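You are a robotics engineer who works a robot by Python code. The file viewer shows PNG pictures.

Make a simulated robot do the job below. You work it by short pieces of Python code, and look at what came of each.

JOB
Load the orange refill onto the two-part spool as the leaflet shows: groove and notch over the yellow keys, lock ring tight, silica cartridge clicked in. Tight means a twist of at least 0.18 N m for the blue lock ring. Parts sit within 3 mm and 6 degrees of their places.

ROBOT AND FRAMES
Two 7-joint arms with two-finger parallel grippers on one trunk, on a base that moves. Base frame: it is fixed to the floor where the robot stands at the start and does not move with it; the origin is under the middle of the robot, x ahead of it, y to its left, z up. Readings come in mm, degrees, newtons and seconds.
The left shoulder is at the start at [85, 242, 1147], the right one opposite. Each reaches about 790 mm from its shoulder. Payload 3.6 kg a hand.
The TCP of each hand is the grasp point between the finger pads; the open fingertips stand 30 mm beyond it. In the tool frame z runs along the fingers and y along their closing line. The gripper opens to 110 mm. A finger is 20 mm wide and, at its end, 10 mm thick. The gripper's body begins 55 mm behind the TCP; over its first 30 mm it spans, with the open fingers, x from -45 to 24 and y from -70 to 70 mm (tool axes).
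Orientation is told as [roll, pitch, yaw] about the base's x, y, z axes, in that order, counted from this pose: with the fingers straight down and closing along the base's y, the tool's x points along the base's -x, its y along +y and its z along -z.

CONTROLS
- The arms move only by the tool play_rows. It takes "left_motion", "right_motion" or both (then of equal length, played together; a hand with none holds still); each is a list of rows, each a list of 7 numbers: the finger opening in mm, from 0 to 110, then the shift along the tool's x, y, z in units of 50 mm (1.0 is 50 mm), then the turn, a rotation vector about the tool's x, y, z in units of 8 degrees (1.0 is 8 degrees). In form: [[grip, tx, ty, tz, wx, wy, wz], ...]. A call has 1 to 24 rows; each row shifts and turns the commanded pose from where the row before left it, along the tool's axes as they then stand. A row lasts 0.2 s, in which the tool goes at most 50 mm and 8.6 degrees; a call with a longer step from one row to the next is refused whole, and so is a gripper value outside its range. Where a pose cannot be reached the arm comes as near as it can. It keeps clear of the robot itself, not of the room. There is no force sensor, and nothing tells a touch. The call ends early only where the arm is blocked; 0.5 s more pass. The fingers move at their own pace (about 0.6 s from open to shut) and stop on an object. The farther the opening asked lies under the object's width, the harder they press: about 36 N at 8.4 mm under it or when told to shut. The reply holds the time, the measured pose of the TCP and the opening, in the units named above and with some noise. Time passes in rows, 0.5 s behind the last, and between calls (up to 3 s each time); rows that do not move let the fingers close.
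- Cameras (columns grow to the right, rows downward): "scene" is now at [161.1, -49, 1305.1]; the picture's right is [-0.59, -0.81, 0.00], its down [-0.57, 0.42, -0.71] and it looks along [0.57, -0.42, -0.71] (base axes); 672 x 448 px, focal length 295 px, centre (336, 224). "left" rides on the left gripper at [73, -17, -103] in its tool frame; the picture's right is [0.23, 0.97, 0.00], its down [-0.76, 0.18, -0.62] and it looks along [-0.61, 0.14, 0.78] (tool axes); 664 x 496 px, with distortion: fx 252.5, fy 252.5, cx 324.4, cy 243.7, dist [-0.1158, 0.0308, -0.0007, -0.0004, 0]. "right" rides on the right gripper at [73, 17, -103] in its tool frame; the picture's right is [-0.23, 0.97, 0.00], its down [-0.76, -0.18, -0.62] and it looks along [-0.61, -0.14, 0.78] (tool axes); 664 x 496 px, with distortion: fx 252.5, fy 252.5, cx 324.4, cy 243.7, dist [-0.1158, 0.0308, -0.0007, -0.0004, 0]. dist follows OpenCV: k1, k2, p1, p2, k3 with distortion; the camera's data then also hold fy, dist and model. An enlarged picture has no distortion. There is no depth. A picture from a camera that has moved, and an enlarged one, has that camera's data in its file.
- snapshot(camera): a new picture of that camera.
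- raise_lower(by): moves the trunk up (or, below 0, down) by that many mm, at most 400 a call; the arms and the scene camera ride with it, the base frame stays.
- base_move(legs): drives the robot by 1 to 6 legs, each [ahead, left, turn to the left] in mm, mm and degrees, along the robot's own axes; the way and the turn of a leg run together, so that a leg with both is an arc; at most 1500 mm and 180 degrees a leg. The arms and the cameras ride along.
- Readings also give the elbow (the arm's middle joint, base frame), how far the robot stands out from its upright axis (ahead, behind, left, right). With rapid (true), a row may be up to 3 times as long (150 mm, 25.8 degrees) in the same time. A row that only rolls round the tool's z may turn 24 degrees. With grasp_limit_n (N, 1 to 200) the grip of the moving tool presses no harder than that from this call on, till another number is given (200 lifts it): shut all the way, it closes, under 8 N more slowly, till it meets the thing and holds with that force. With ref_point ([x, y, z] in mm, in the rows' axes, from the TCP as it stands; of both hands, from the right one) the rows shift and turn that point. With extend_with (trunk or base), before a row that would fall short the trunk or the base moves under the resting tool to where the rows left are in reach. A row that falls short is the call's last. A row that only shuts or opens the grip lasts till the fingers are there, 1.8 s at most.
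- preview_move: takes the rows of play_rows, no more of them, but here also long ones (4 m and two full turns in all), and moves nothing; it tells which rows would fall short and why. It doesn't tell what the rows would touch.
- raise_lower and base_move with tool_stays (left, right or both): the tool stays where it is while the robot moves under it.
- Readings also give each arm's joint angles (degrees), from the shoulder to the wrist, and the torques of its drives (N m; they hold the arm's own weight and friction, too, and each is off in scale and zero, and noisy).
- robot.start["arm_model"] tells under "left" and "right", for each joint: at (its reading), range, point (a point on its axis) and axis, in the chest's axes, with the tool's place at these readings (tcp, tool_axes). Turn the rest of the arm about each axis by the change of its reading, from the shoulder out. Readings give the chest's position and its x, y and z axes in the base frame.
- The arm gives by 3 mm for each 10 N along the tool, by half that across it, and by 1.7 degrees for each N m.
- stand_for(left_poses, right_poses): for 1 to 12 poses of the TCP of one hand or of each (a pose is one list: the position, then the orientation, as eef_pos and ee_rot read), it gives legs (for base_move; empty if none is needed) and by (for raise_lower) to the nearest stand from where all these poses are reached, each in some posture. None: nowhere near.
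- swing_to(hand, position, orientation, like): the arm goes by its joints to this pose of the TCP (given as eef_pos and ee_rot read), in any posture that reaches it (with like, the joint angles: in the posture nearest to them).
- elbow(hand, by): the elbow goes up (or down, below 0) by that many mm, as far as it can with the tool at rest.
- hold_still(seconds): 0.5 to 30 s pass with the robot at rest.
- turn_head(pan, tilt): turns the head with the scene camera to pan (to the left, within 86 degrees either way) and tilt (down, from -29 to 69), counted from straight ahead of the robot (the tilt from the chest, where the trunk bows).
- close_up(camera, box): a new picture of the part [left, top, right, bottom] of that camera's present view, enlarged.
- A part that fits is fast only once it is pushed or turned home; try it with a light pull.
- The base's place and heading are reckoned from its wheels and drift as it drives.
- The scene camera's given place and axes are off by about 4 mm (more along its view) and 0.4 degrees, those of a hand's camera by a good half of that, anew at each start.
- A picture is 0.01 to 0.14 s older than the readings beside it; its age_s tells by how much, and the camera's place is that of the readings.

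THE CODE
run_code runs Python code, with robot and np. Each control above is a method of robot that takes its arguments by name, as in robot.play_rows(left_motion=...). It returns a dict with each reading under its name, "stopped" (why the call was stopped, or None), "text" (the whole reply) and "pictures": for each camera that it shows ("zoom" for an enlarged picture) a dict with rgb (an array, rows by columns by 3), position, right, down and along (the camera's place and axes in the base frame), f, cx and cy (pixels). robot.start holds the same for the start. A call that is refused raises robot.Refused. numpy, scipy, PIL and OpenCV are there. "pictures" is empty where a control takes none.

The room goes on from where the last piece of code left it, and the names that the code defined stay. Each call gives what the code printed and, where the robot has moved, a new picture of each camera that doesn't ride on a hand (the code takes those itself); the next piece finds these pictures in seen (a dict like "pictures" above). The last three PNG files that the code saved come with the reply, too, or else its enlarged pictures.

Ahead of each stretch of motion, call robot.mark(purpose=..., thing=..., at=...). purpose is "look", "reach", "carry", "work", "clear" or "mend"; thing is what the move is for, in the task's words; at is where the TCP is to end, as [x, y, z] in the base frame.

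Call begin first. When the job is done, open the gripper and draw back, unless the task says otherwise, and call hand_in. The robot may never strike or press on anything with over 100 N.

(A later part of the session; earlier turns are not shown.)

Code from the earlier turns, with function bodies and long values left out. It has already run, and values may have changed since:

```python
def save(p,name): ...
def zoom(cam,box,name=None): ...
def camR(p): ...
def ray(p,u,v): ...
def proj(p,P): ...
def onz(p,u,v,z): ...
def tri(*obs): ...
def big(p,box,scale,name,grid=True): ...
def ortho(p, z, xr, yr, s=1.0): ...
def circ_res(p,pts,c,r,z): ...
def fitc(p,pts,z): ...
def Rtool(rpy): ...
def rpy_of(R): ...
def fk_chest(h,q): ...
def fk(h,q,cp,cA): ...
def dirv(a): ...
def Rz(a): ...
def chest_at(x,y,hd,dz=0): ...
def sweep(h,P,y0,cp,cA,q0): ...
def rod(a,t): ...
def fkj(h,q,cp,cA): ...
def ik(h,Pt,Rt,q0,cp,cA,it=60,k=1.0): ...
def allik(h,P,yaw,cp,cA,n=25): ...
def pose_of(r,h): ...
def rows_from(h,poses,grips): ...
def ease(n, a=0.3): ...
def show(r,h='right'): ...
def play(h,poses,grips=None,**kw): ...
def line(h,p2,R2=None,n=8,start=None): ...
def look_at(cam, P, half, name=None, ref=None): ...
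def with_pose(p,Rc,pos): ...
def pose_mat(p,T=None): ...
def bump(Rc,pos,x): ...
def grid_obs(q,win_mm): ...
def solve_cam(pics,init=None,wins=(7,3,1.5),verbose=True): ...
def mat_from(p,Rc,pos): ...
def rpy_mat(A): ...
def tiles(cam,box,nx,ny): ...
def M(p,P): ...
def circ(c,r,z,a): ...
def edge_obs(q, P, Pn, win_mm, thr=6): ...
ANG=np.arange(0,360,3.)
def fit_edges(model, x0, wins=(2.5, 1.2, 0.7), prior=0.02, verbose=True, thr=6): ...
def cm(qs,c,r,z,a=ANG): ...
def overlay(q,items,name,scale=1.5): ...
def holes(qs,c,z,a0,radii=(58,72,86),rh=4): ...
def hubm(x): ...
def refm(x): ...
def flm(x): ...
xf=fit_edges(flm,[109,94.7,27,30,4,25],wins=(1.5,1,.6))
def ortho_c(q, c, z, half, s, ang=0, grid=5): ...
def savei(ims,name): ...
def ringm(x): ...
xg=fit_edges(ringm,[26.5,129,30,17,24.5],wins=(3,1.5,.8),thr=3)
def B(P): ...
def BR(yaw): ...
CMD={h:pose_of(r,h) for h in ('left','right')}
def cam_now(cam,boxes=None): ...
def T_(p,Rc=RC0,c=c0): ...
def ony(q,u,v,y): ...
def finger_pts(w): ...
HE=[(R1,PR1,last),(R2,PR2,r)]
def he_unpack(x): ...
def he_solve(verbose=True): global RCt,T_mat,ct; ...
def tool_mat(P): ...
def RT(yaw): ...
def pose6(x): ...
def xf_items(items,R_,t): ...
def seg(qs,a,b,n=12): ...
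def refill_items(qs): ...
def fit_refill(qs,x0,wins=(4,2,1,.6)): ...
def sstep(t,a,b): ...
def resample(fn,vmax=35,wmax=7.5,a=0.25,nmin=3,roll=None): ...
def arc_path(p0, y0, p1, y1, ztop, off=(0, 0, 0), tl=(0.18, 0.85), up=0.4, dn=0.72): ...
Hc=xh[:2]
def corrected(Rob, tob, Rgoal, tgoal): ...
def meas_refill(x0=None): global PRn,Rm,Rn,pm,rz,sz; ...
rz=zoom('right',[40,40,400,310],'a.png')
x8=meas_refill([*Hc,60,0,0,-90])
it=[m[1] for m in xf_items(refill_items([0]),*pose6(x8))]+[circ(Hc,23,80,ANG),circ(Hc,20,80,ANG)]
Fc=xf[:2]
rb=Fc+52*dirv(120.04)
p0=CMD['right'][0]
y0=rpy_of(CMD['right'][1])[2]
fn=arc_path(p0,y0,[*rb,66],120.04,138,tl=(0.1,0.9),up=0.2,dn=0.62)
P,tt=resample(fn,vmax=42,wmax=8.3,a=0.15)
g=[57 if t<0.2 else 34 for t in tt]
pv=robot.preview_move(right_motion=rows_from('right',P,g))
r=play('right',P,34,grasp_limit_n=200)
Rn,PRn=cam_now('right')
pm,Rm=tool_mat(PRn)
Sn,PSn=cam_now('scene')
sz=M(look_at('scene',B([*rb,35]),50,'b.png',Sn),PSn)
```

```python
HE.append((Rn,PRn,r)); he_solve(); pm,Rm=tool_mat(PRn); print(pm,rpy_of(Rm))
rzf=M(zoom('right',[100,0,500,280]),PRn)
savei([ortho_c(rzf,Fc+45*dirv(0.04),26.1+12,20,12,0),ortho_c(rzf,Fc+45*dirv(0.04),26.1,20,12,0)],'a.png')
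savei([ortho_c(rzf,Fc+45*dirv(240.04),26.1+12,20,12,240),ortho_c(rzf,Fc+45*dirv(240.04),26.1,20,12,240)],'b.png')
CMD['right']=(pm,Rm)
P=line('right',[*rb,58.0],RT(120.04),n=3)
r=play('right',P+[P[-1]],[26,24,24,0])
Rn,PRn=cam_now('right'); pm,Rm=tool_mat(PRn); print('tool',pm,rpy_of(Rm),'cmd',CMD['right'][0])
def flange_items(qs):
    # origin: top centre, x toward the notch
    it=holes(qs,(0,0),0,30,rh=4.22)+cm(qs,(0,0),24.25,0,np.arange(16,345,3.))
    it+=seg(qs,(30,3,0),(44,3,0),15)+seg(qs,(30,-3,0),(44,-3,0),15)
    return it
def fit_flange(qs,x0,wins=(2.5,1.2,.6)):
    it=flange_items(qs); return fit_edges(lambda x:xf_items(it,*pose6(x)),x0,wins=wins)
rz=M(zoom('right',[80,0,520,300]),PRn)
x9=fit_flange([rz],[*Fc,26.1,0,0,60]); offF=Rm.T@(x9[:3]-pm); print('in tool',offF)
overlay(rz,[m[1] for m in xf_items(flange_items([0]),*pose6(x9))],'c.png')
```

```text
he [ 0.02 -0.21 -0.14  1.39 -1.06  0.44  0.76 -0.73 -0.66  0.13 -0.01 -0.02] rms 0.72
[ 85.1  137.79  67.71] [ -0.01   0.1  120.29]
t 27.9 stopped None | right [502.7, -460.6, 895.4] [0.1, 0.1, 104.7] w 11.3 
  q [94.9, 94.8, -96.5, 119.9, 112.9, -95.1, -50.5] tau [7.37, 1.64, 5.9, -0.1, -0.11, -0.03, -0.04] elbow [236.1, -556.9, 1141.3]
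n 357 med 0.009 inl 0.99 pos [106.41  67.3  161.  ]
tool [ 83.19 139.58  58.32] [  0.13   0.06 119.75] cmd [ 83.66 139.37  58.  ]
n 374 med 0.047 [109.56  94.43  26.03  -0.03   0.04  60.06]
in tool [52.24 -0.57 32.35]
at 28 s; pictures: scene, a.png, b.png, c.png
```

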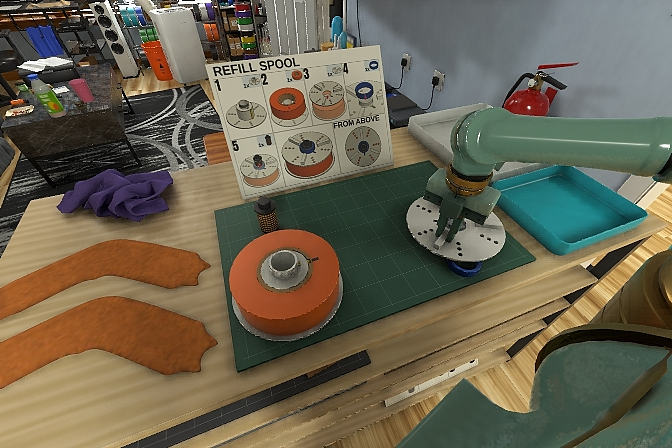

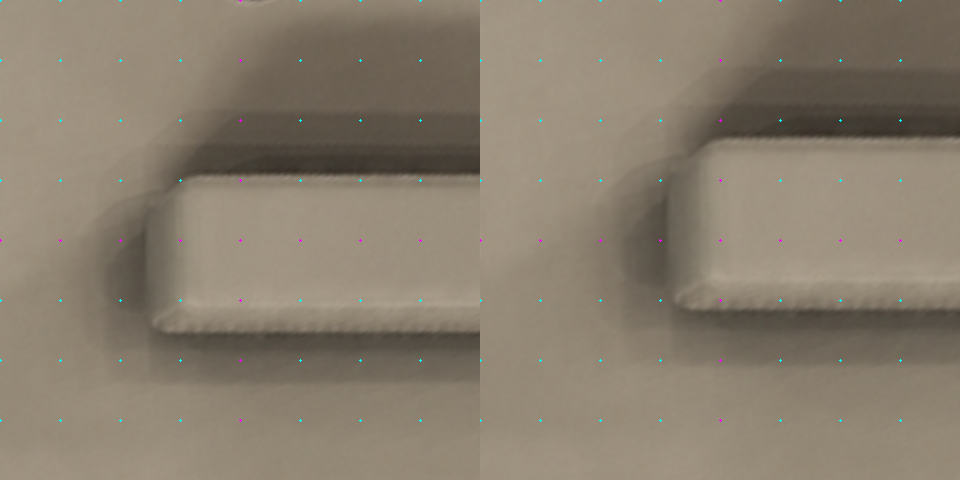

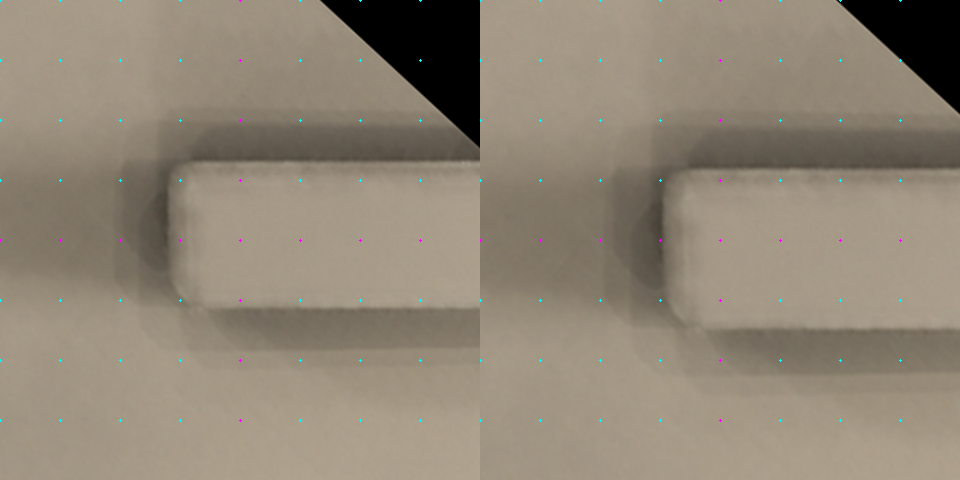

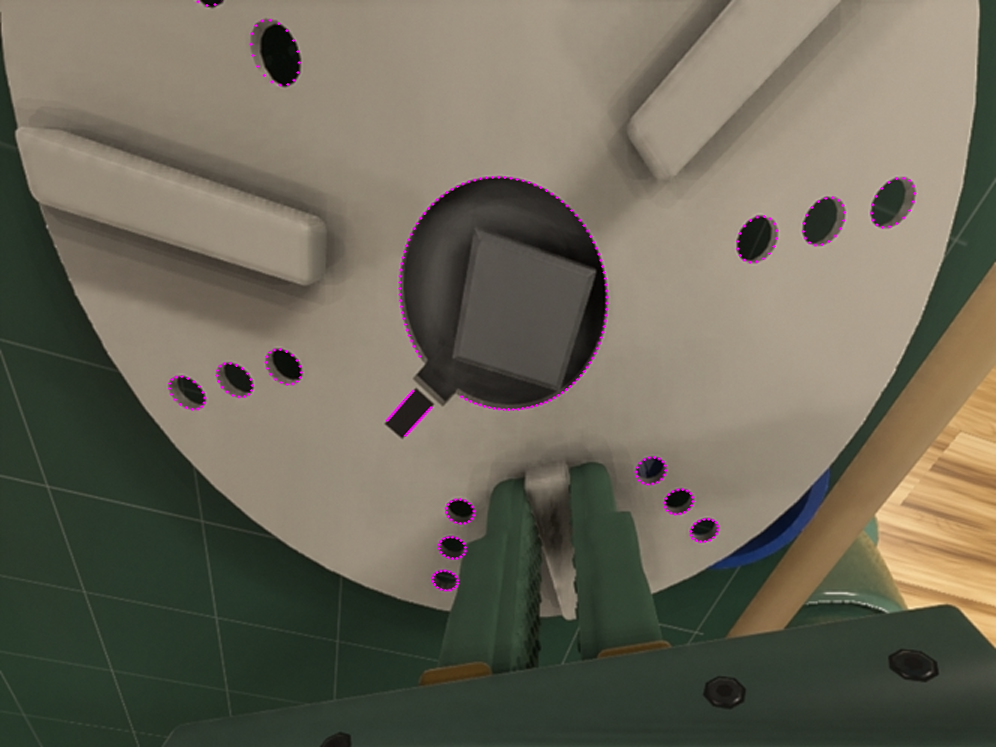

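```python
HE.append((Rn,PRn,r))
robot.mark(purpose='carry',thing='top flange of the spool',at=B([*(Hc+52*dirv(-30)),96]).round(1).tolist())
p,R_=CMD['right']
r=play('right',line('right',p+[0,0,28],n=4))
Rn,PRn=cam_now('right'); pm,Rm=tool_mat(PRn); print('tool',pm,rpy_of(Rm),'cmd',CMD['right'][0])
Sn,PSn=cam_now('scene')
rz=M(zoom('right',[80,0,520,300]),PRn); sz=M(look_at('scene',B([*Fc,50]),70,None,Sn),PSn)
x9=fit_flange([rz,sz],[*(pm+Rm@offF),0,0,60]); offF=Rm.T@(x9[:3]-pm); print('in tool',offF)
overlay(sz,[m[1] for m in xf_items(flange_items([0]),*pose6(x9))],'a.png')
L_,PL_=cam_now('left')
hz=[M(look_at('scene',B([*Hc,65]),40,None,Sn),PSn),M(look_at('left',B([*Hc,65]),50,None,L_),PL_)]
def hub2(x): return cm(hz,x[:2],22.9,80.05)+cm(hz,x[:2],19.9,80.05)+cm(hz,x[:2],40.1,59.5)
Hc=fit_edges(hub2,Hc,wins=(1.2,.7,.5))
savei([ortho_c(hz[0],Hc+35*dirv(-90),60,20,12,-90),ortho_c(hz[0],Hc+35*dirv(-90),63.5,20,12,-90)],'b.png')
```

```text
t 29.2 stopped None | right [504.7, -459.8, 921.3] [0.2, 0.0, 104.7] w 11.3 
  q [96.3, 95.4, -92.6, 120.3, 118.3, -101.2, -48.3] tau [7.68, 1.78, 6.2, -0.06, -0.15, -0.04, -0.07] elbow [233.6, -554.9, 1142.9]
n 437 med 0.011 inl 1.0 pos [107.62  66.46 187.28]
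tool [ 84.34 138.86  84.7 ] [  0.14  -0.02 119.74] cmd [ 83.66 139.37  86.  ]
n 1012 med 0.027 inl 0.99 pos [-210.44  486.93  467.54]
n 609 med 0.068 [110.59  93.74  52.26   0.03  -0.02  60.01]
in tool [52.21 -0.49 32.42]
n 276 med 0.02 inl 1.0 pos [-135.32  715.56  379.87]
n 611 med 0.084 [ 98.21 461.06]
at 29 s; pictures: scene, a.png, b.png
```

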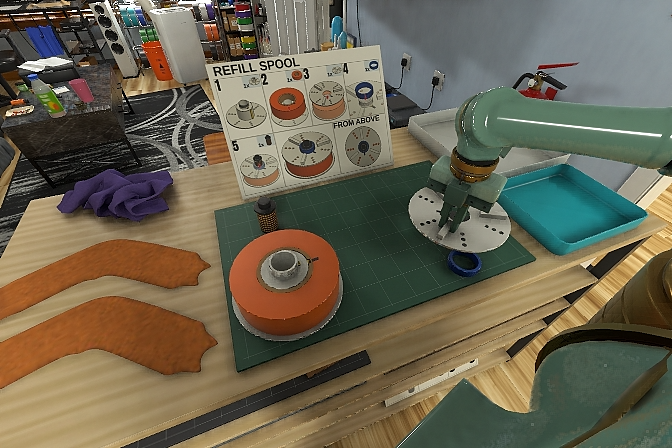

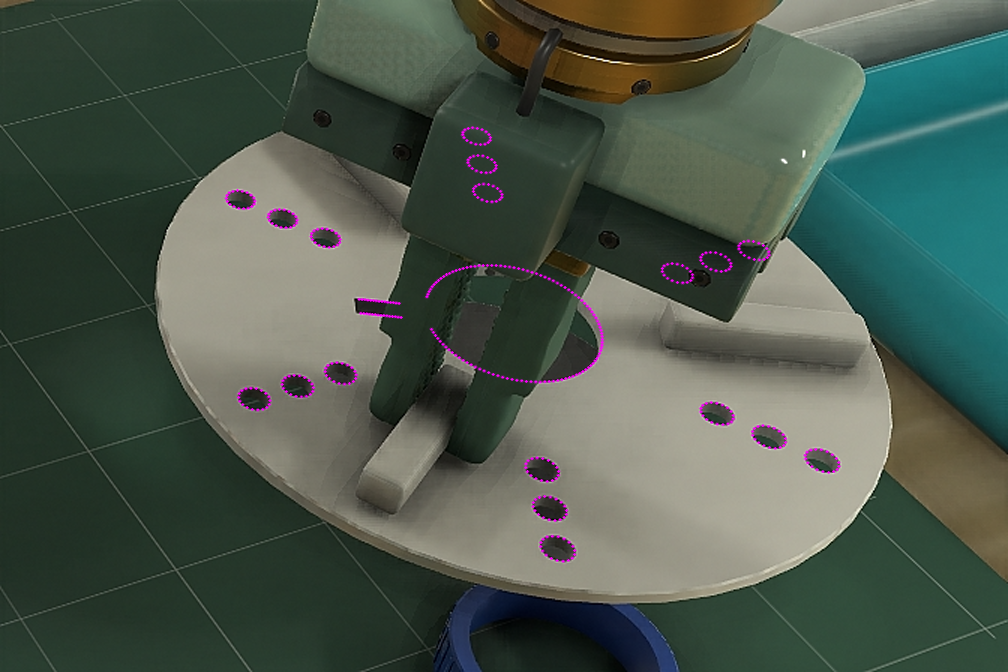

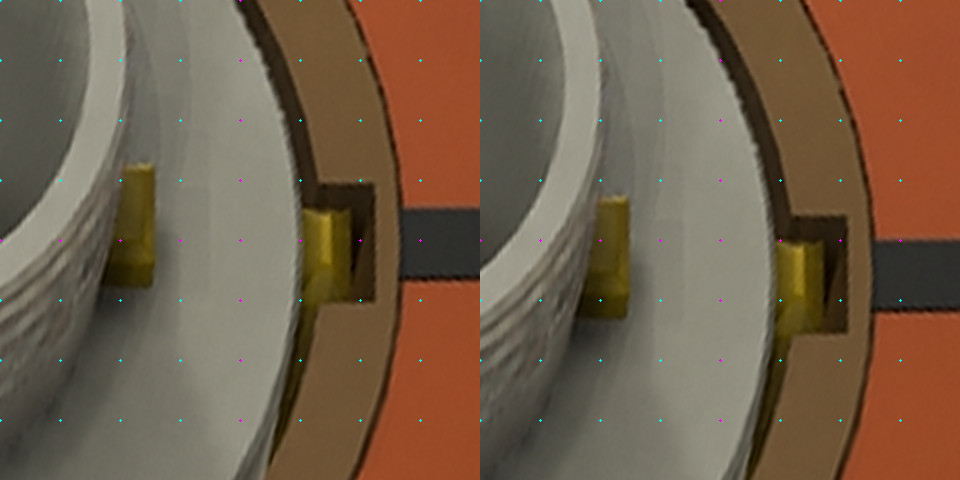

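```python
HE.append((Rn,PRn,r))
KEY=-89.6
p,R_=CMD['right']; c0_=p+R_@offF; y0=rpy_of(R_)[2]; y1=y0+(KEY-60.0)-0.2
def fn(t):
    s=sstep(t,0,0.93); xy=c0_[:2]+(Hc-c0_[:2])*s
    z=c0_[2]+(102-c0_[2])*sstep(t,0,0.36)+(90-102)*sstep(t,0.84,1)
    Rr_=RT(y0+(y1-y0)*s); return np.r_[xy,z]-Rr_@offF,Rr_
P,tt=resample(fn,vmax=40,wmax=8.4,a=0.14)
print(len(P))
for p,R_ in P:
    c=p+R_@offF; print(c.round(0),round(rpy_of(R_)[2]),np.hypot(*(c[:2]-Hc)).round(0),end=' | ')
pv=robot.preview_move(right_motion=rows_from('right',P,[0]*len(P)));print(pv['text'])
```

```text
20
[110. 101.  59.] 117 360.0 | [110. 115.  69.] 112 346.0 | [109. 136.  81.] 103 326.0 | [108. 156.  90.] 95 305.0 | [108. 177.  97.] 86 284.0 | [107. 197. 101.] 78 264.0 | [106. 218. 102.] 70 243.0 | [106. 238. 102.] 61 223.0 | [105. 259. 102.] 53 202.0 | [104. 279. 102.] 44 182.0 | [103. 300. 102.] 36 161.0 | [103. 320. 102.] 28 141.0 | [102. 341. 102.] 19 120.0 | [101. 361. 102.] 11 100.0 | [101. 382. 102.] 3 79.0 | [100. 402. 102.] -6 59.0 | [ 99. 423. 102.] -14 38.0 | [ 99. 443. 102.] -23 18.0 | [ 98. 458. 100.] -28 4.0 | [ 98. 461.  90.] -30 0.0 | every row is in reach
at 29 s; pictures: scene
```

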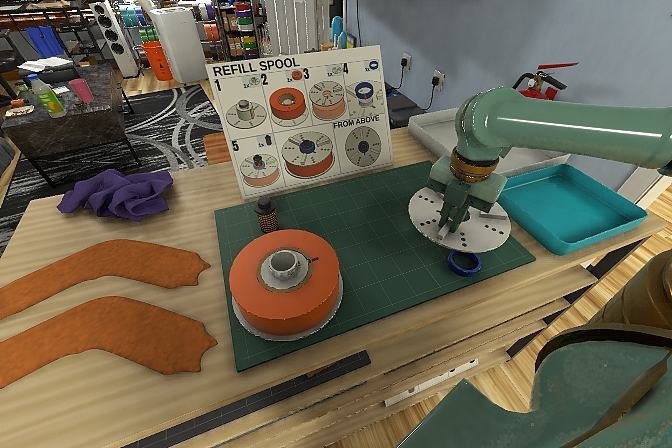

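```python
r=play('right',P)
def meas_flange(withhub=True):
    global pm,Rm,rz,sz,Rn,PRn,offF,Sn,PSn
    Rn=robot.snapshot(camera='right')['pictures']['right']
    PRn=solve_cam(tiles('right',[0,0,660,330],3,2)); pm,Rm=tool_mat(PRn); print('tool',pm,rpy_of(Rm),'cmd',CMD['right'][0])
    Sn,PSn=cam_now('scene')
    rz=M(zoom('right',[80,0,520,300]),PRn); sz=M(look_at('scene',B([*Hc,70]),80,None,Sn),PSn)
    x=fit_flange([rz,sz],[*(pm+Rm@offF),0,0,rpy_of(Rm)[2]-59.73]); print('in tool',Rm.T@(x[:3]-pm)); return x
xa=meas_flange()
rn=M(look_at('right',B([*Hc,80]),70,None,Rn),PRn)
hn=fit_edges(lambda x:cm([rn],x[:2],22.9,80.05)+cm([rn],x[:2],19.9,80.05),Hc,wins=(1.2,.7,.5))
it=[m[1] for m in xf_items(flange_items([0]),*pose6(xa))]+[circ(hn,22.9,80,ANG),circ(hn,19.9,80,ANG)]
overlay(rn,it,'a.png');overlay(sz,it,'b.png')
```

```text
t 33.7 stopped None | right [640.1, -191.0, 958.4] [-0.4, 0.2, -45.0] w 11.3 
  q [115.0, 41.0, -108.7, 105.3, 126.9, -94.3, 135.0] tau [18.54, -1.29, 6.59, -1.57, 0.02, 0.12, -0.06] elbow [483.3, -423.9, 1202.9]
n 358 med 0.035 inl 0.94 pos [ 88.04 487.11 223.68]
tool [144.78 435.85 121.42] [ -0.33  -0.16 -29.61] cmd [143.78 435.57 122.42]
n 1077 med 0.024 inl 0.98 pos [-210.81  487.03  469.22]
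n 805 med 0.075 [ 99.14 461.05  88.88   0.03  -0.5  -89.39]
in tool [52.23 -0.46 32.4 ]
n 204 med 0.101 [ 98.35 460.82]
at 34 s; pictures: scene, a.png, b.png
```

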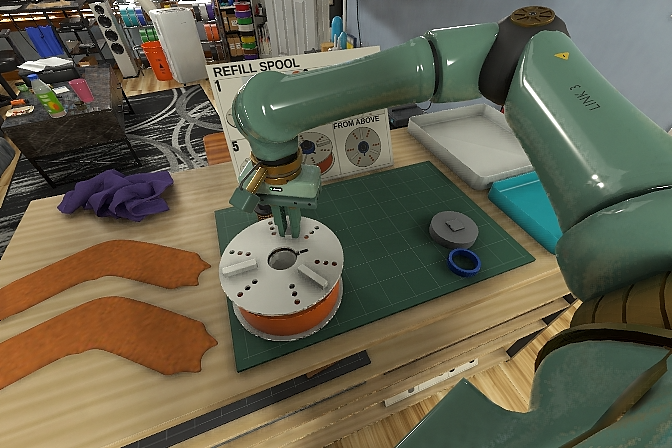

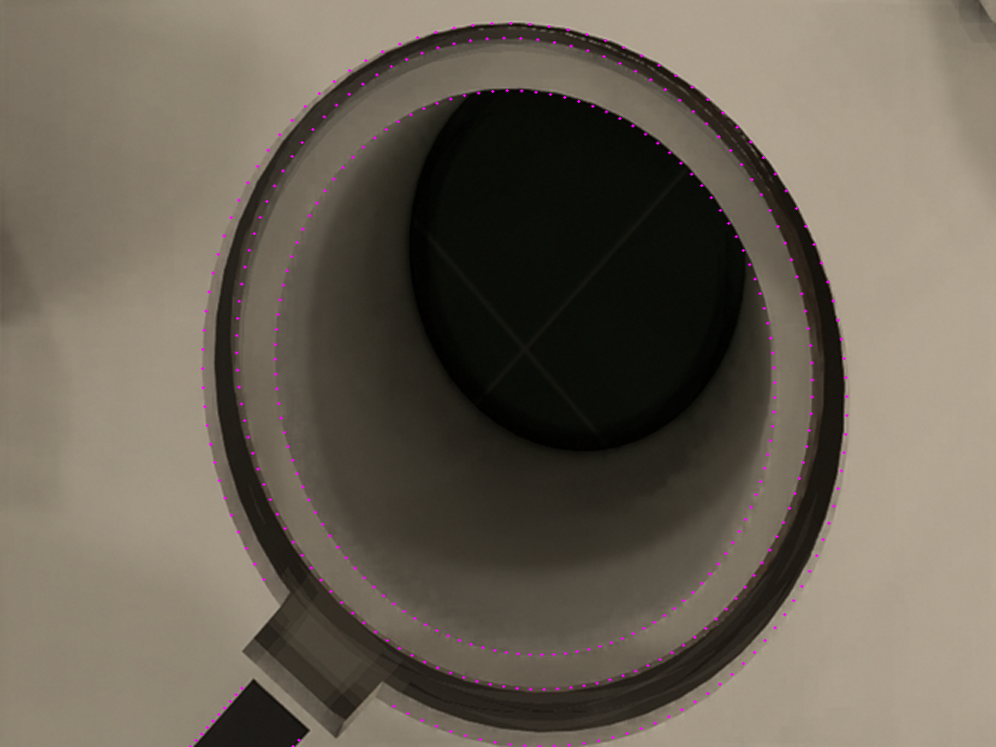

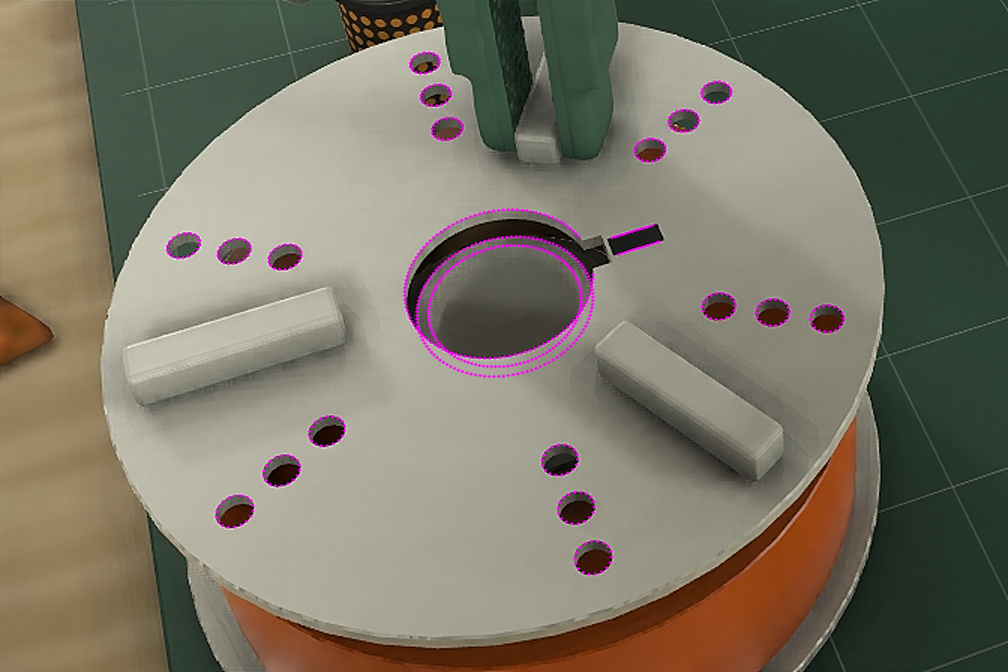

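```python
HE.append((Rn,PRn,r))
Hc=(Hc+hn)/2
CMD['right']=(pm,Rm)
pg,Rg=corrected(*pose6(xa),Rz(KEY),[Hc[0]+0.2,Hc[1],86.5])
P=[(pg-[0,0,d],Rg) for d in (0,2,6,11,14.5)]
r=play('right',P)
xa=meas_flange()
rn=M(look_at('right',B([*Hc,72]),80,'a.png',Rn),PRn)
hn=fit_edges(lambda x:cm([rn],x[:2],22.9,80.05)+cm([rn],x[:2],19.9,80.05),Hc,wins=(1.2,.7,.5))
look_at('scene',B([*Hc,72]),40,'b.png',Sn)
```

```text
t 35.0 stopped None | right [637.6, -190.8, 941.8] [0.0, 0.2, -45.0] w 11.3 
  q [112.7, 41.4, -108.9, 105.9, 123.6, -92.0, 134.7] tau [19.2, -2.02, 6.34, -1.06, -0.07, 0.11, 0.01] elbow [479.3, -428.6, 1190.6]
n 356 med 0.03 inl 0.93 pos [ 88.02 485.51 207.05]
tool [144.1 434.9 104.1] [  0.1    0.28 -30.02] cmd [144.05 435.28 104.29]
n 1077 med 0.025 inl 0.98 pos [-210.93  486.86  469.28]
n 751 med 0.075 [ 98.57 460.77  71.97  -0.16   0.09 -89.81]
in tool [52.21 -0.43 32.39]
n 210 med 0.09 [ 98.35 460.84]
at 35 s; pictures: scene, a.png, b.png
```

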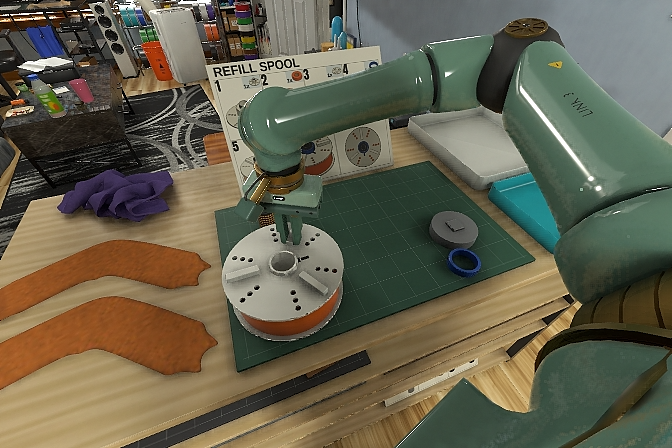

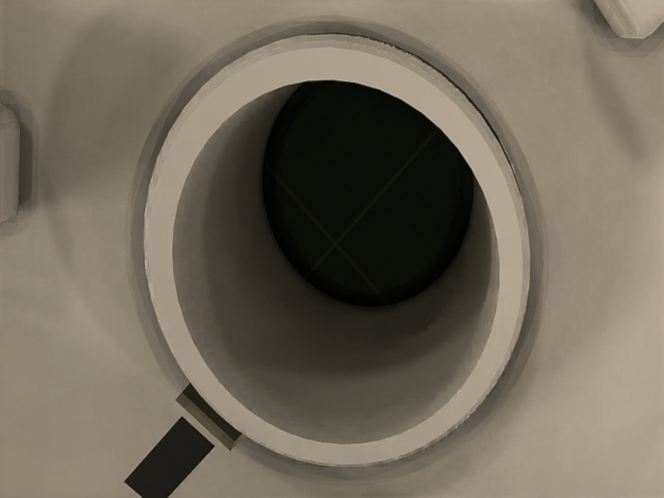

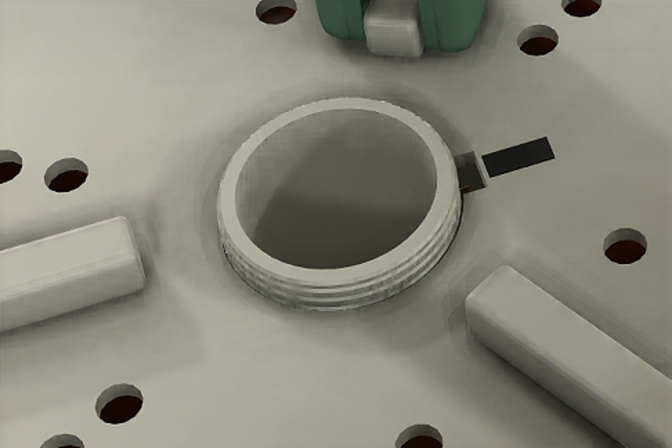

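```python
p,R_=CMD['right']
r=play('right',[(p-[0,0,d],R_) for d in (3,6.5,8.5)])
xa=meas_flange()
look_at('right',B([*Hc,68]),80,'a.png',Rn)
look_at('scene',B([*Hc,68]),40,'b.png',Sn)
```

```text
t 36.1 stopped None | right [637.9, -190.1, 933.0] [0.0, 0.1, -45.0] w 11.3 
  q [111.7, 41.1, -109.1, 105.6, 122.3, -91.2, 134.5] tau [17.72, -1.05, 6.18, -1.35, 0.02, 0.16, -0.05] elbow [483.7, -427.2, 1189.6]
n 336 med 0.037 inl 0.94 pos [ 87.69 486.85 199.33]
tool [143.9  436.22  96.46] [  0.14   0.21 -30.04] cmd [144.05 435.28  95.79]
n 1087 med 0.026 inl 0.98 pos [-211.12  486.93  469.34]
n 724 med 0.073 [ 98.4  462.13  64.2   -0.02   0.02 -89.85]
in tool [52.23 -0.42 32.45]
at 36 s; pictures: scene, a.png, b.png
```

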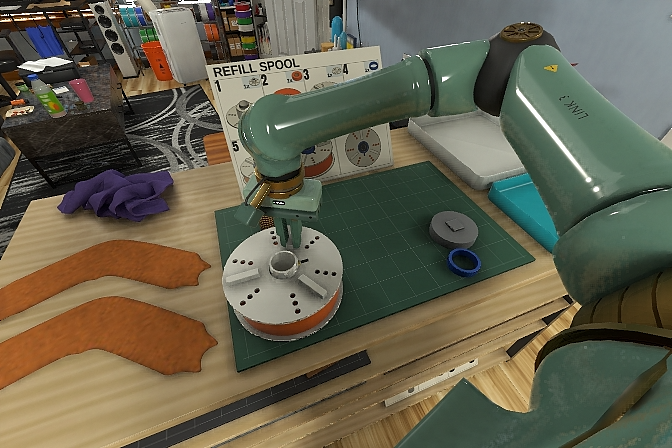

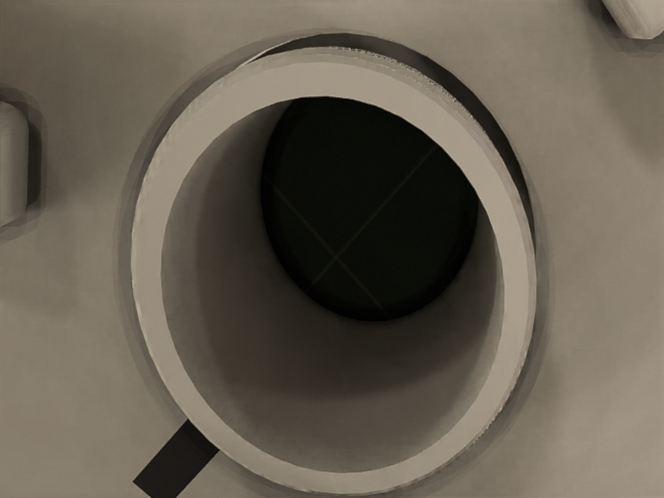

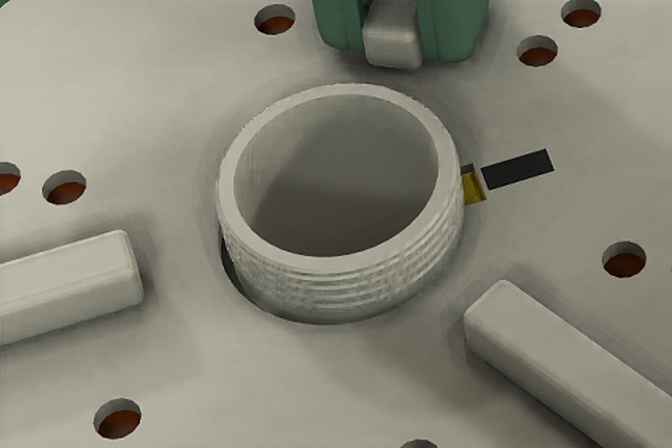

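```python
Fc2=xa[:2]; FY=xa[5]
L_,PL_=cam_now('left')
a1=M(look_at('scene',B([*(Fc2+66*dirv(FY+180)),70]),36,None,Sn),PSn)
a2=M(look_at('left',B([*(Fc2+66*dirv(FY+300)),70]),36,None,L_),PL_)
def ribbox(ang,h,r0=40,r1=94,hw=6,z0=64.2):
    P=[]
    for z in (z0,z0+h):
        for w in (-hw,hw): P+=[[*(Fc2+r_*dirv(ang)+w*dirv(ang+90)),z] for r_ in np.arange(r0,r1+.1,2)]
        for r_ in (r0,r1): P+=[[*(Fc2+r_*dirv(ang)+w*dirv(ang+90)),z] for w in np.arange(-hw,hw,2)]
    return np.array(P)
overlay(a1,[ribbox(FY+180,12)],'a.png');overlay(a2,[ribbox(FY+300,12)],'b.png')
g1=M(look_at('scene',B([26.6,128.4,8]),32,None,Sn),PSn)
def ringm(x): return cm([g1],x[:2],x[2],x[3])+cm([g1],x[:2],x[4],x[3])+cm([g1],x[:2],x[2],0,np.arange(50,195,3.))+cm([g1],x[:2],x[4],0,np.arange(260,345,3.))
xg=fit_edges(ringm,xg,wins=(1.2,.8,.5),thr=2)
overlay(g1,[m[1] for m in ringm(xg)],'c.png')
```

```text
n 208 med 0.024 inl 0.98 pos [-135.16  715.74  379.83]
n 269 med 0.038 [ 26.46 128.44  29.4   16.07  24.35]
at 36 s; pictures: a.png, b.png, c.png
```

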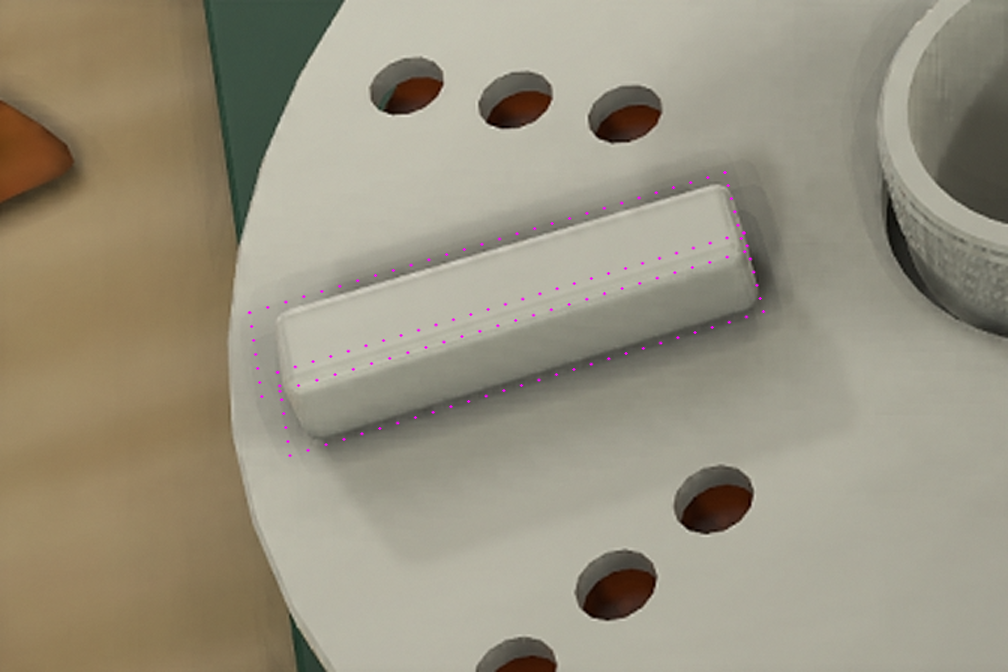

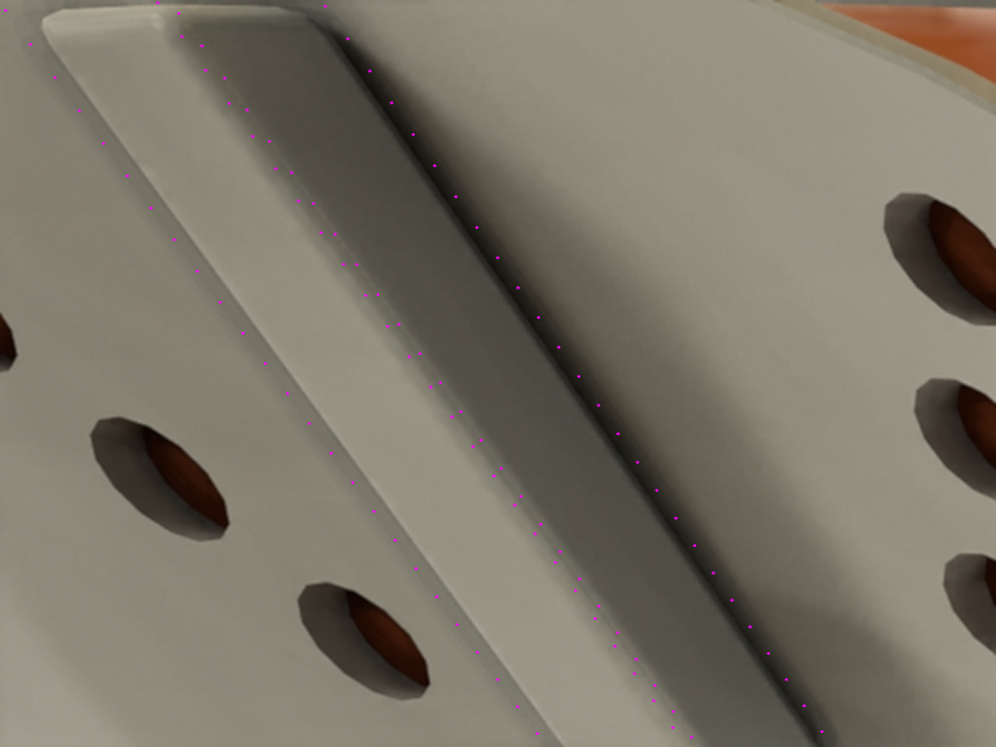

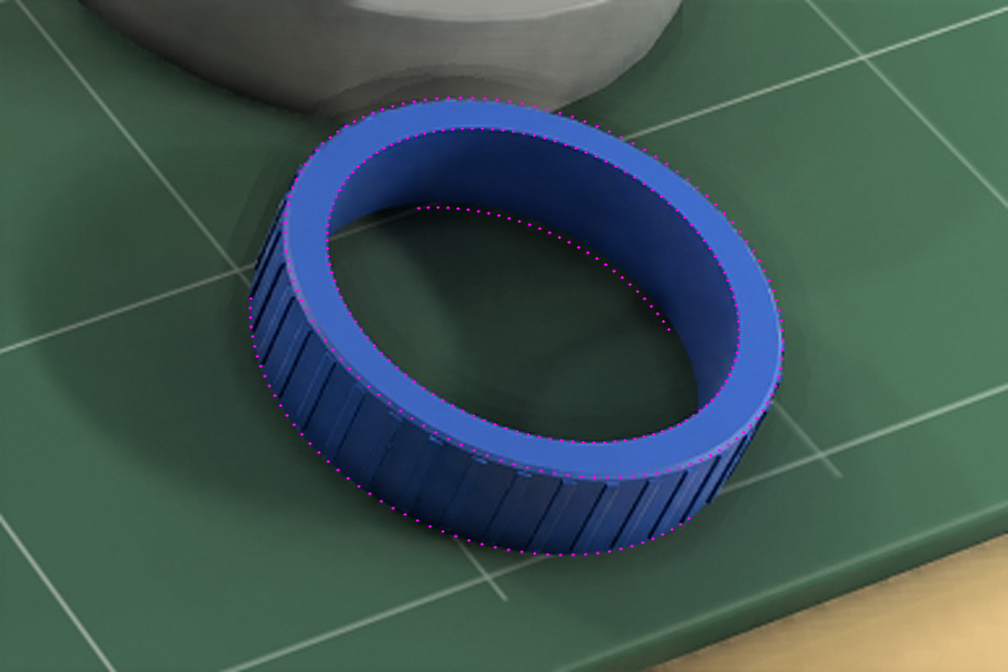

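```python
HE.append((Rn,PRn,r))
Gc=xg[:2]
p0=CMD['right'][0]; y0=rpy_of(CMD['right'][1])[2]
def fn(t):
    s=sstep(t,0.06,0.92); xy=p0[:2]+(Gc-p0[:2])*s
    z=p0[2]+(128-p0[2])*sstep(t,0,0.18)+(48-128)*sstep(t,0.6,1)
    return np.r_[xy,z],RT(y0+(120-y0)*s)
P,tt=resample(fn,vmax=40,wmax=8.5,a=0.12)
g=[30 if t<0.25 else 76 for t in tt]
P=[CMD['right']]+P; g=[30]+g
print(len(P))
for (p,R_),gg in zip(P,g): print(p.round(0),round(rpy_of(R_)[2]),gg,end=' | ')
pv=robot.preview_move(right_motion=rows_from('right',P,g));print(pv['text'])
```

```text
22
[144. 435.  96.] -30 30 | [144. 435. 109.] -30 30 | [140. 424. 127.] -24 30 | [133. 407. 128.] -16 30 | [127. 390. 128.] -8 76 | [120. 374. 128.] 0 76 | [114. 357. 128.] 8 76 | [108. 340. 128.] 16 76 | [101. 324. 128.] 25 76 | [ 95. 307. 128.] 33 76 | [ 89. 290. 128.] 41 76 | [ 82. 274. 128.] 49 76 | [ 76. 257. 128.] 57 76 | [ 69. 241. 128.] 65 76 | [ 63. 224. 128.] 73 76 | [ 57. 207. 126.] 81 76 | [ 50. 191. 121.] 90 76 | [ 44. 174. 113.] 98 76 | [ 38. 157. 101.] 106 76 | [ 31. 141.  83.] 114 76 | [ 27. 129.  61.] 120 76 | [ 26. 128.  48.] 120 76 | every row is in reach
at 36 s; pictures: scene
```

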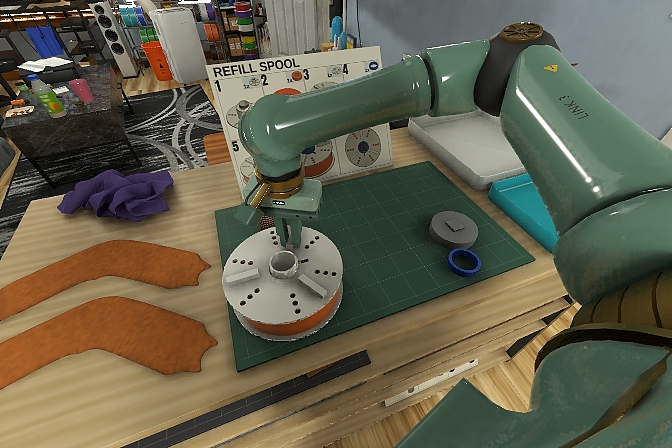

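```python
robot.mark(purpose='clear',thing='top flange of the spool',at=B(P[0][0]).round(1).tolist())
r=play('right',P[:1],g[:1])
robot.mark(purpose='reach',thing='blue lock ring',at=B([*Gc,40]).round(1).tolist())
r=play('right',P[1:],g[1:])
Rn,PRn=cam_now('right'); pm,Rm=tool_mat(PRn); print('tool',pm,rpy_of(Rm),'cmd',CMD['right'][0])
HE.append((Rn,PRn,r))
g2=M(look_at('right',B([*Gc,10]),100,None,Rn),PRn)
def ringm2(x): return cm([g1,g2],x[:2],x[2],x[3])+cm([g1,g2],x[:2],x[4],x[3])
xg=fit_edges(ringm2,xg,wins=(1.,.7,.5),thr=2)
overlay(g2,[m[1] for m in ringm2(xg)]+[finger_pts(r['right_width'])@Rm.T+pm],'a.png')
Sn,PSn=cam_now('scene'); sz=M(look_at('scene',B([*Hc,70]),80,None,Sn),PSn)
xa=fit_flange([sz],xa)
```

```text
t 36.6 stopped None | right [638.7, -190.0, 932.5] [0.0, 0.2, -45.0] w 30.1 
  q [111.6, 41.1, -109.1, 105.6, 122.3, -91.2, 134.5] tau [18.16, -2.05, 6.2, -1.39, -0.03, 0.06, -0.06] elbow [483.4, -424.9, 1187.1]
t 41.2 stopped None | right [443.0, -454.9, 883.7] [0.3, -0.5, 104.8] w 76.2 
  q [108.6, 106.3, -111.7, 129.8, 109.1, -96.9, -50.6] tau [3.38, -2.48, 5.54, 0.89, -0.14, -0.06, 0.03] elbow [176.2, -547.6, 1125.4]
n 416 med 0.016 inl 0.97 pos [ 47.45  55.33 149.01]
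tool [ 23.6  128.3   46.97] [  0.19  -0.44 119.82] cmd [ 26.46 128.44  48.  ]
n 435 med 0.093 [ 26.64 128.28  29.38  15.84  24.35]
n 1123 med 0.026 inl 0.98 pos [-210.1   487.02  466.93]
n 408 med 0.08 [ 98.47 462.13  64.2    0.02  -0.04 -89.8 ]
at 41 s; pictures: scene, a.png
```

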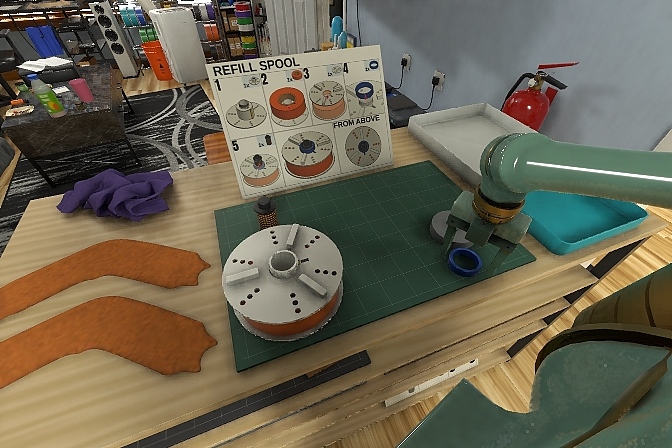

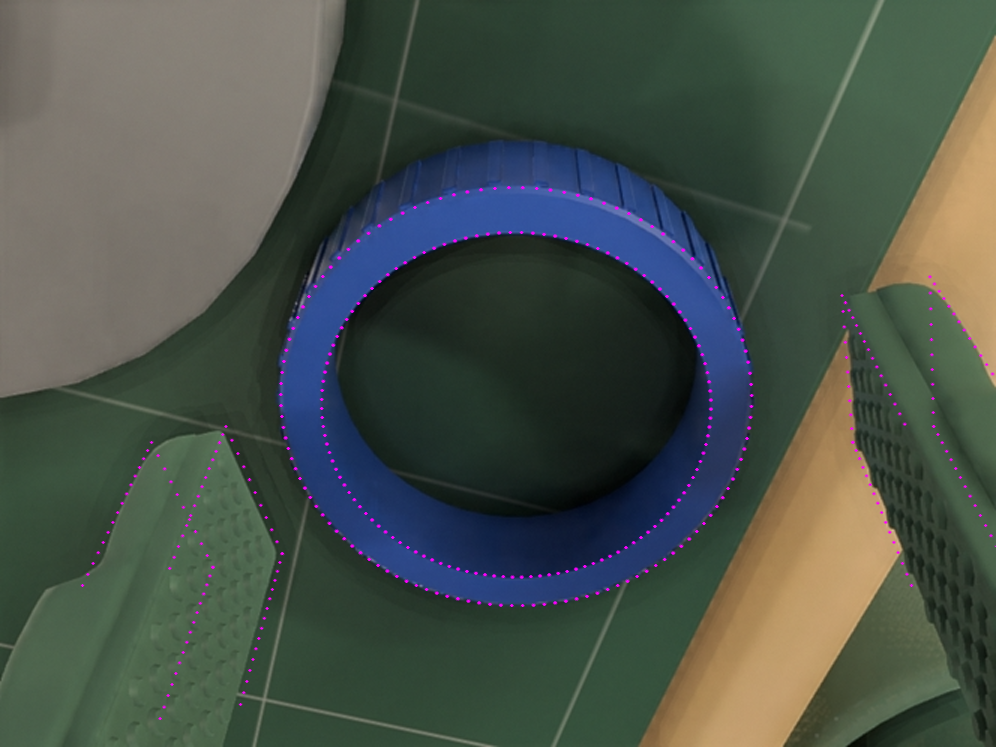

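```python
Gc=xg[:2]
p,R_=CMD['right']
tgt=p+(np.r_[Gc,40.0]-pm)*np.array([0.75,0.75,1])
P=line('right',tgt,RT(120),n=3)
r=play('right',P+[P[-1]],[72,70,70,0])
Rn,PRn=cam_now('right'); pm,Rm=tool_mat(PRn); print('tool',pm,rpy_of(Rm),'cmd',CMD['right'][0])
HE.append((Rn,PRn,r))
def ring_items(qs): return cm(qs,(0,0),29.38,0)+cm(qs,(0,0),24.35,0)
def fit_ring(qs,x0,wins=(2,1,.5),tilt=True):
    it=ring_items(qs)
    x=fit_edges(lambda x:xf_items(it,*pose6(np.r_[x[:3],x[3:5]*tilt,0])),x0[:5],wins=wins,thr=2); return np.r_[x,0]
g2=M(look_at('right',B([*Gc,10]),100,None,Rn),PRn)
Sn,PSn=cam_now('scene'); g1b=M(look_at('scene',B([*Gc,12]),32,None,Sn),PSn)
xg2=fit_ring([g2,g1b],np.r_[Gc,16,0,0]); offG=Rm.T@(xg2[:3]-pm); print('in tool',offG)
overlay(g2,[m[1] for m in xf_items(ring_items([0]),*pose6(xg2))],'a.png')
```

```text
t 43.1 stopped None | right [445.0, -456.2, 878.0] [0.1, -0.3, 104.8] w 57.1 
  q [108.2, 105.4, -112.8, 129.0, 107.5, -95.0, -51.1] tau [3.51, -3.14, 5.22, 0.53, -0.13, 0.03, -0.06] elbow [182.5, -549.5, 1126.9]
n 374 med 0.017 inl 0.96 pos [ 50.33  56.08 142.76]
tool [ 26.9  128.88  40.5 ] [  0.06  -0.25 119.79] cmd [ 28.74 128.43  41.03]
n 1123 med 0.026 inl 0.98 pos [-210.26  487.05  466.95]
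n 425 med 0.103 [ 26.98 128.88  16.08   0.1    0.04]
in tool [ 0.15 -0.1  24.42]
at 43 s; pictures: scene, a.png
```

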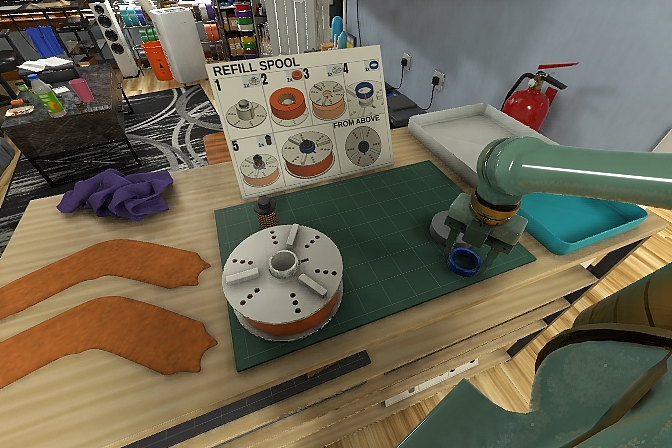

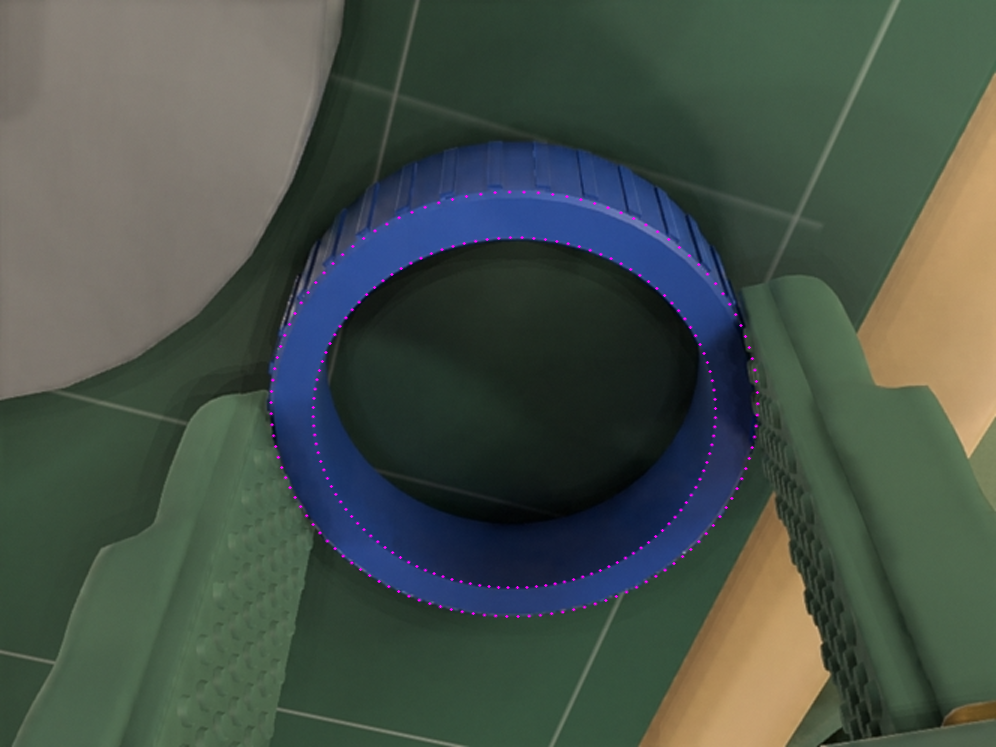

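```python
Hc=np.array([98.3,460.9])
p0=CMD['right'][0]; y0=120.; Y_HI=262.
def fn(t):
    s=sstep(t,0.04,0.92); xy=p0[:2]+(Hc-p0[:2])*s
    z=p0[2]+(138-p0[2])*sstep(t,0,0.42)+(126-138)*sstep(t,0.8,1)
    return np.r_[xy,z],RT(y0+(Y_HI-y0)*s)
P,tt=resample(fn,vmax=40,wmax=8.4,a=0.14)
print(len(P))
for (p,R_) in P: print(p.round(0),round(rpy_of(R_)[2]),end=' | ')
pv=robot.preview_move(right_motion=rows_from('right',P,[0]*len(P)));print(pv['text'])
if 'every row is in reach' in pv['text']:
    robot.mark(purpose='carry',thing='blue lock ring',at=B([*Hc,112]).round(1).tolist())
    r=play('right',P); print(r['text'])
    Rn,PRn=cam_now('right'); pm,Rm=tool_mat(PRn); print('tool',pm,rpy_of(Rm),'cmd',CMD['right'][0])
    save(Rn,'a.png')
```

```text
20
[ 29. 132.  53.] 121 | [ 32. 145.  72.] 127 | [ 36. 163.  92.] 135 | [ 40. 182. 108.] 143 | [ 44. 201. 120.] 151 | [ 48. 220. 129.] 159 | [ 52. 238. 135.] 167 | [ 56. 257. 138.] 175 | [ 60. 276. 138.] -177 | [ 63. 294. 138.] -169 | [ 67. 313. 138.] -161 | [ 71. 332. 138.] -153 | [ 75. 351. 138.] -145 | [ 79. 369. 138.] -137 | [ 83. 388. 138.] -129 | [ 87. 407. 138.] -121 | [ 91. 426. 138.] -113 | [ 95. 444. 138.] -105 | [ 98. 457. 135.] -100 | [ 98. 461. 126.] -98 | every row is in reach
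t 47.5 stopped None | right [600.9, -153.5, 962.7] [-0.2, 0.4, -113.4] w 57.1 
  q [101.9, 40.5, -90.0, 113.7, 126.7, -109.4, -138.1] tau [17.78, 0.15, 6.24, -0.32, -0.15, 0.09, 0.02] elbow [490.2, -418.8, 1152.9]
t: 47.5
left_eef_pos: [516.4, 171.2, 1112.2]
left_ee_rot: [0.0, 0.0, 0.1]
left_width: 110.0
left_joint angles: [138.0, 45.8, -99.4, 124.6, 156.7, -110.0, 112.3]
left_joint torques: [10.57, -2.36, 4.72, -1.36, -0.2, 0.08, -0.2]
left_elbow: [426.7, 445.7, 1282.2]
right_eef_pos: [600.9, -153.5, 962.7]
right_ee_rot: [-0.2, 0.4, -113.4]
right_width: 57.1
right_joint angles: [101.9, 40.5, -90.0, 113.7, 126.7, -109.4, -138.1]
right_joint torques: [17.78, 0.15, 6.24, -0.32, -0.15, 0.09, 0.02]
right_elbow: [490.2, -418.8, 1152.9]
right joints allow a turn about the tool's z of: [340.0, -60.0]
trunk travel left (down, up): [-262.0, 501.0]
robot x, y, heading: [148.1, 1.0, -0.2]
stands out: [523.0, 288.0, 511.0, 483.0]
chest position: [214.1, -0.2, 1148.4]
chest axes: [[0.9827, 0.0003, -0.1851], [-0.0002, 1.0, 0.0002], [0.1851, -0.0001, 0.9827]]
head pan, tilt: [-36.3, 45.0]
n 332 med 0.026 inl 0.91 pos [126.04 531.72 227.91]
tool [ 99.04 460.99 125.09] [ -0.25   0.26 -98.4 ] cmd [ 98.3 460.9 126. ]
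at 48 s; pictures: scene, a.png
```

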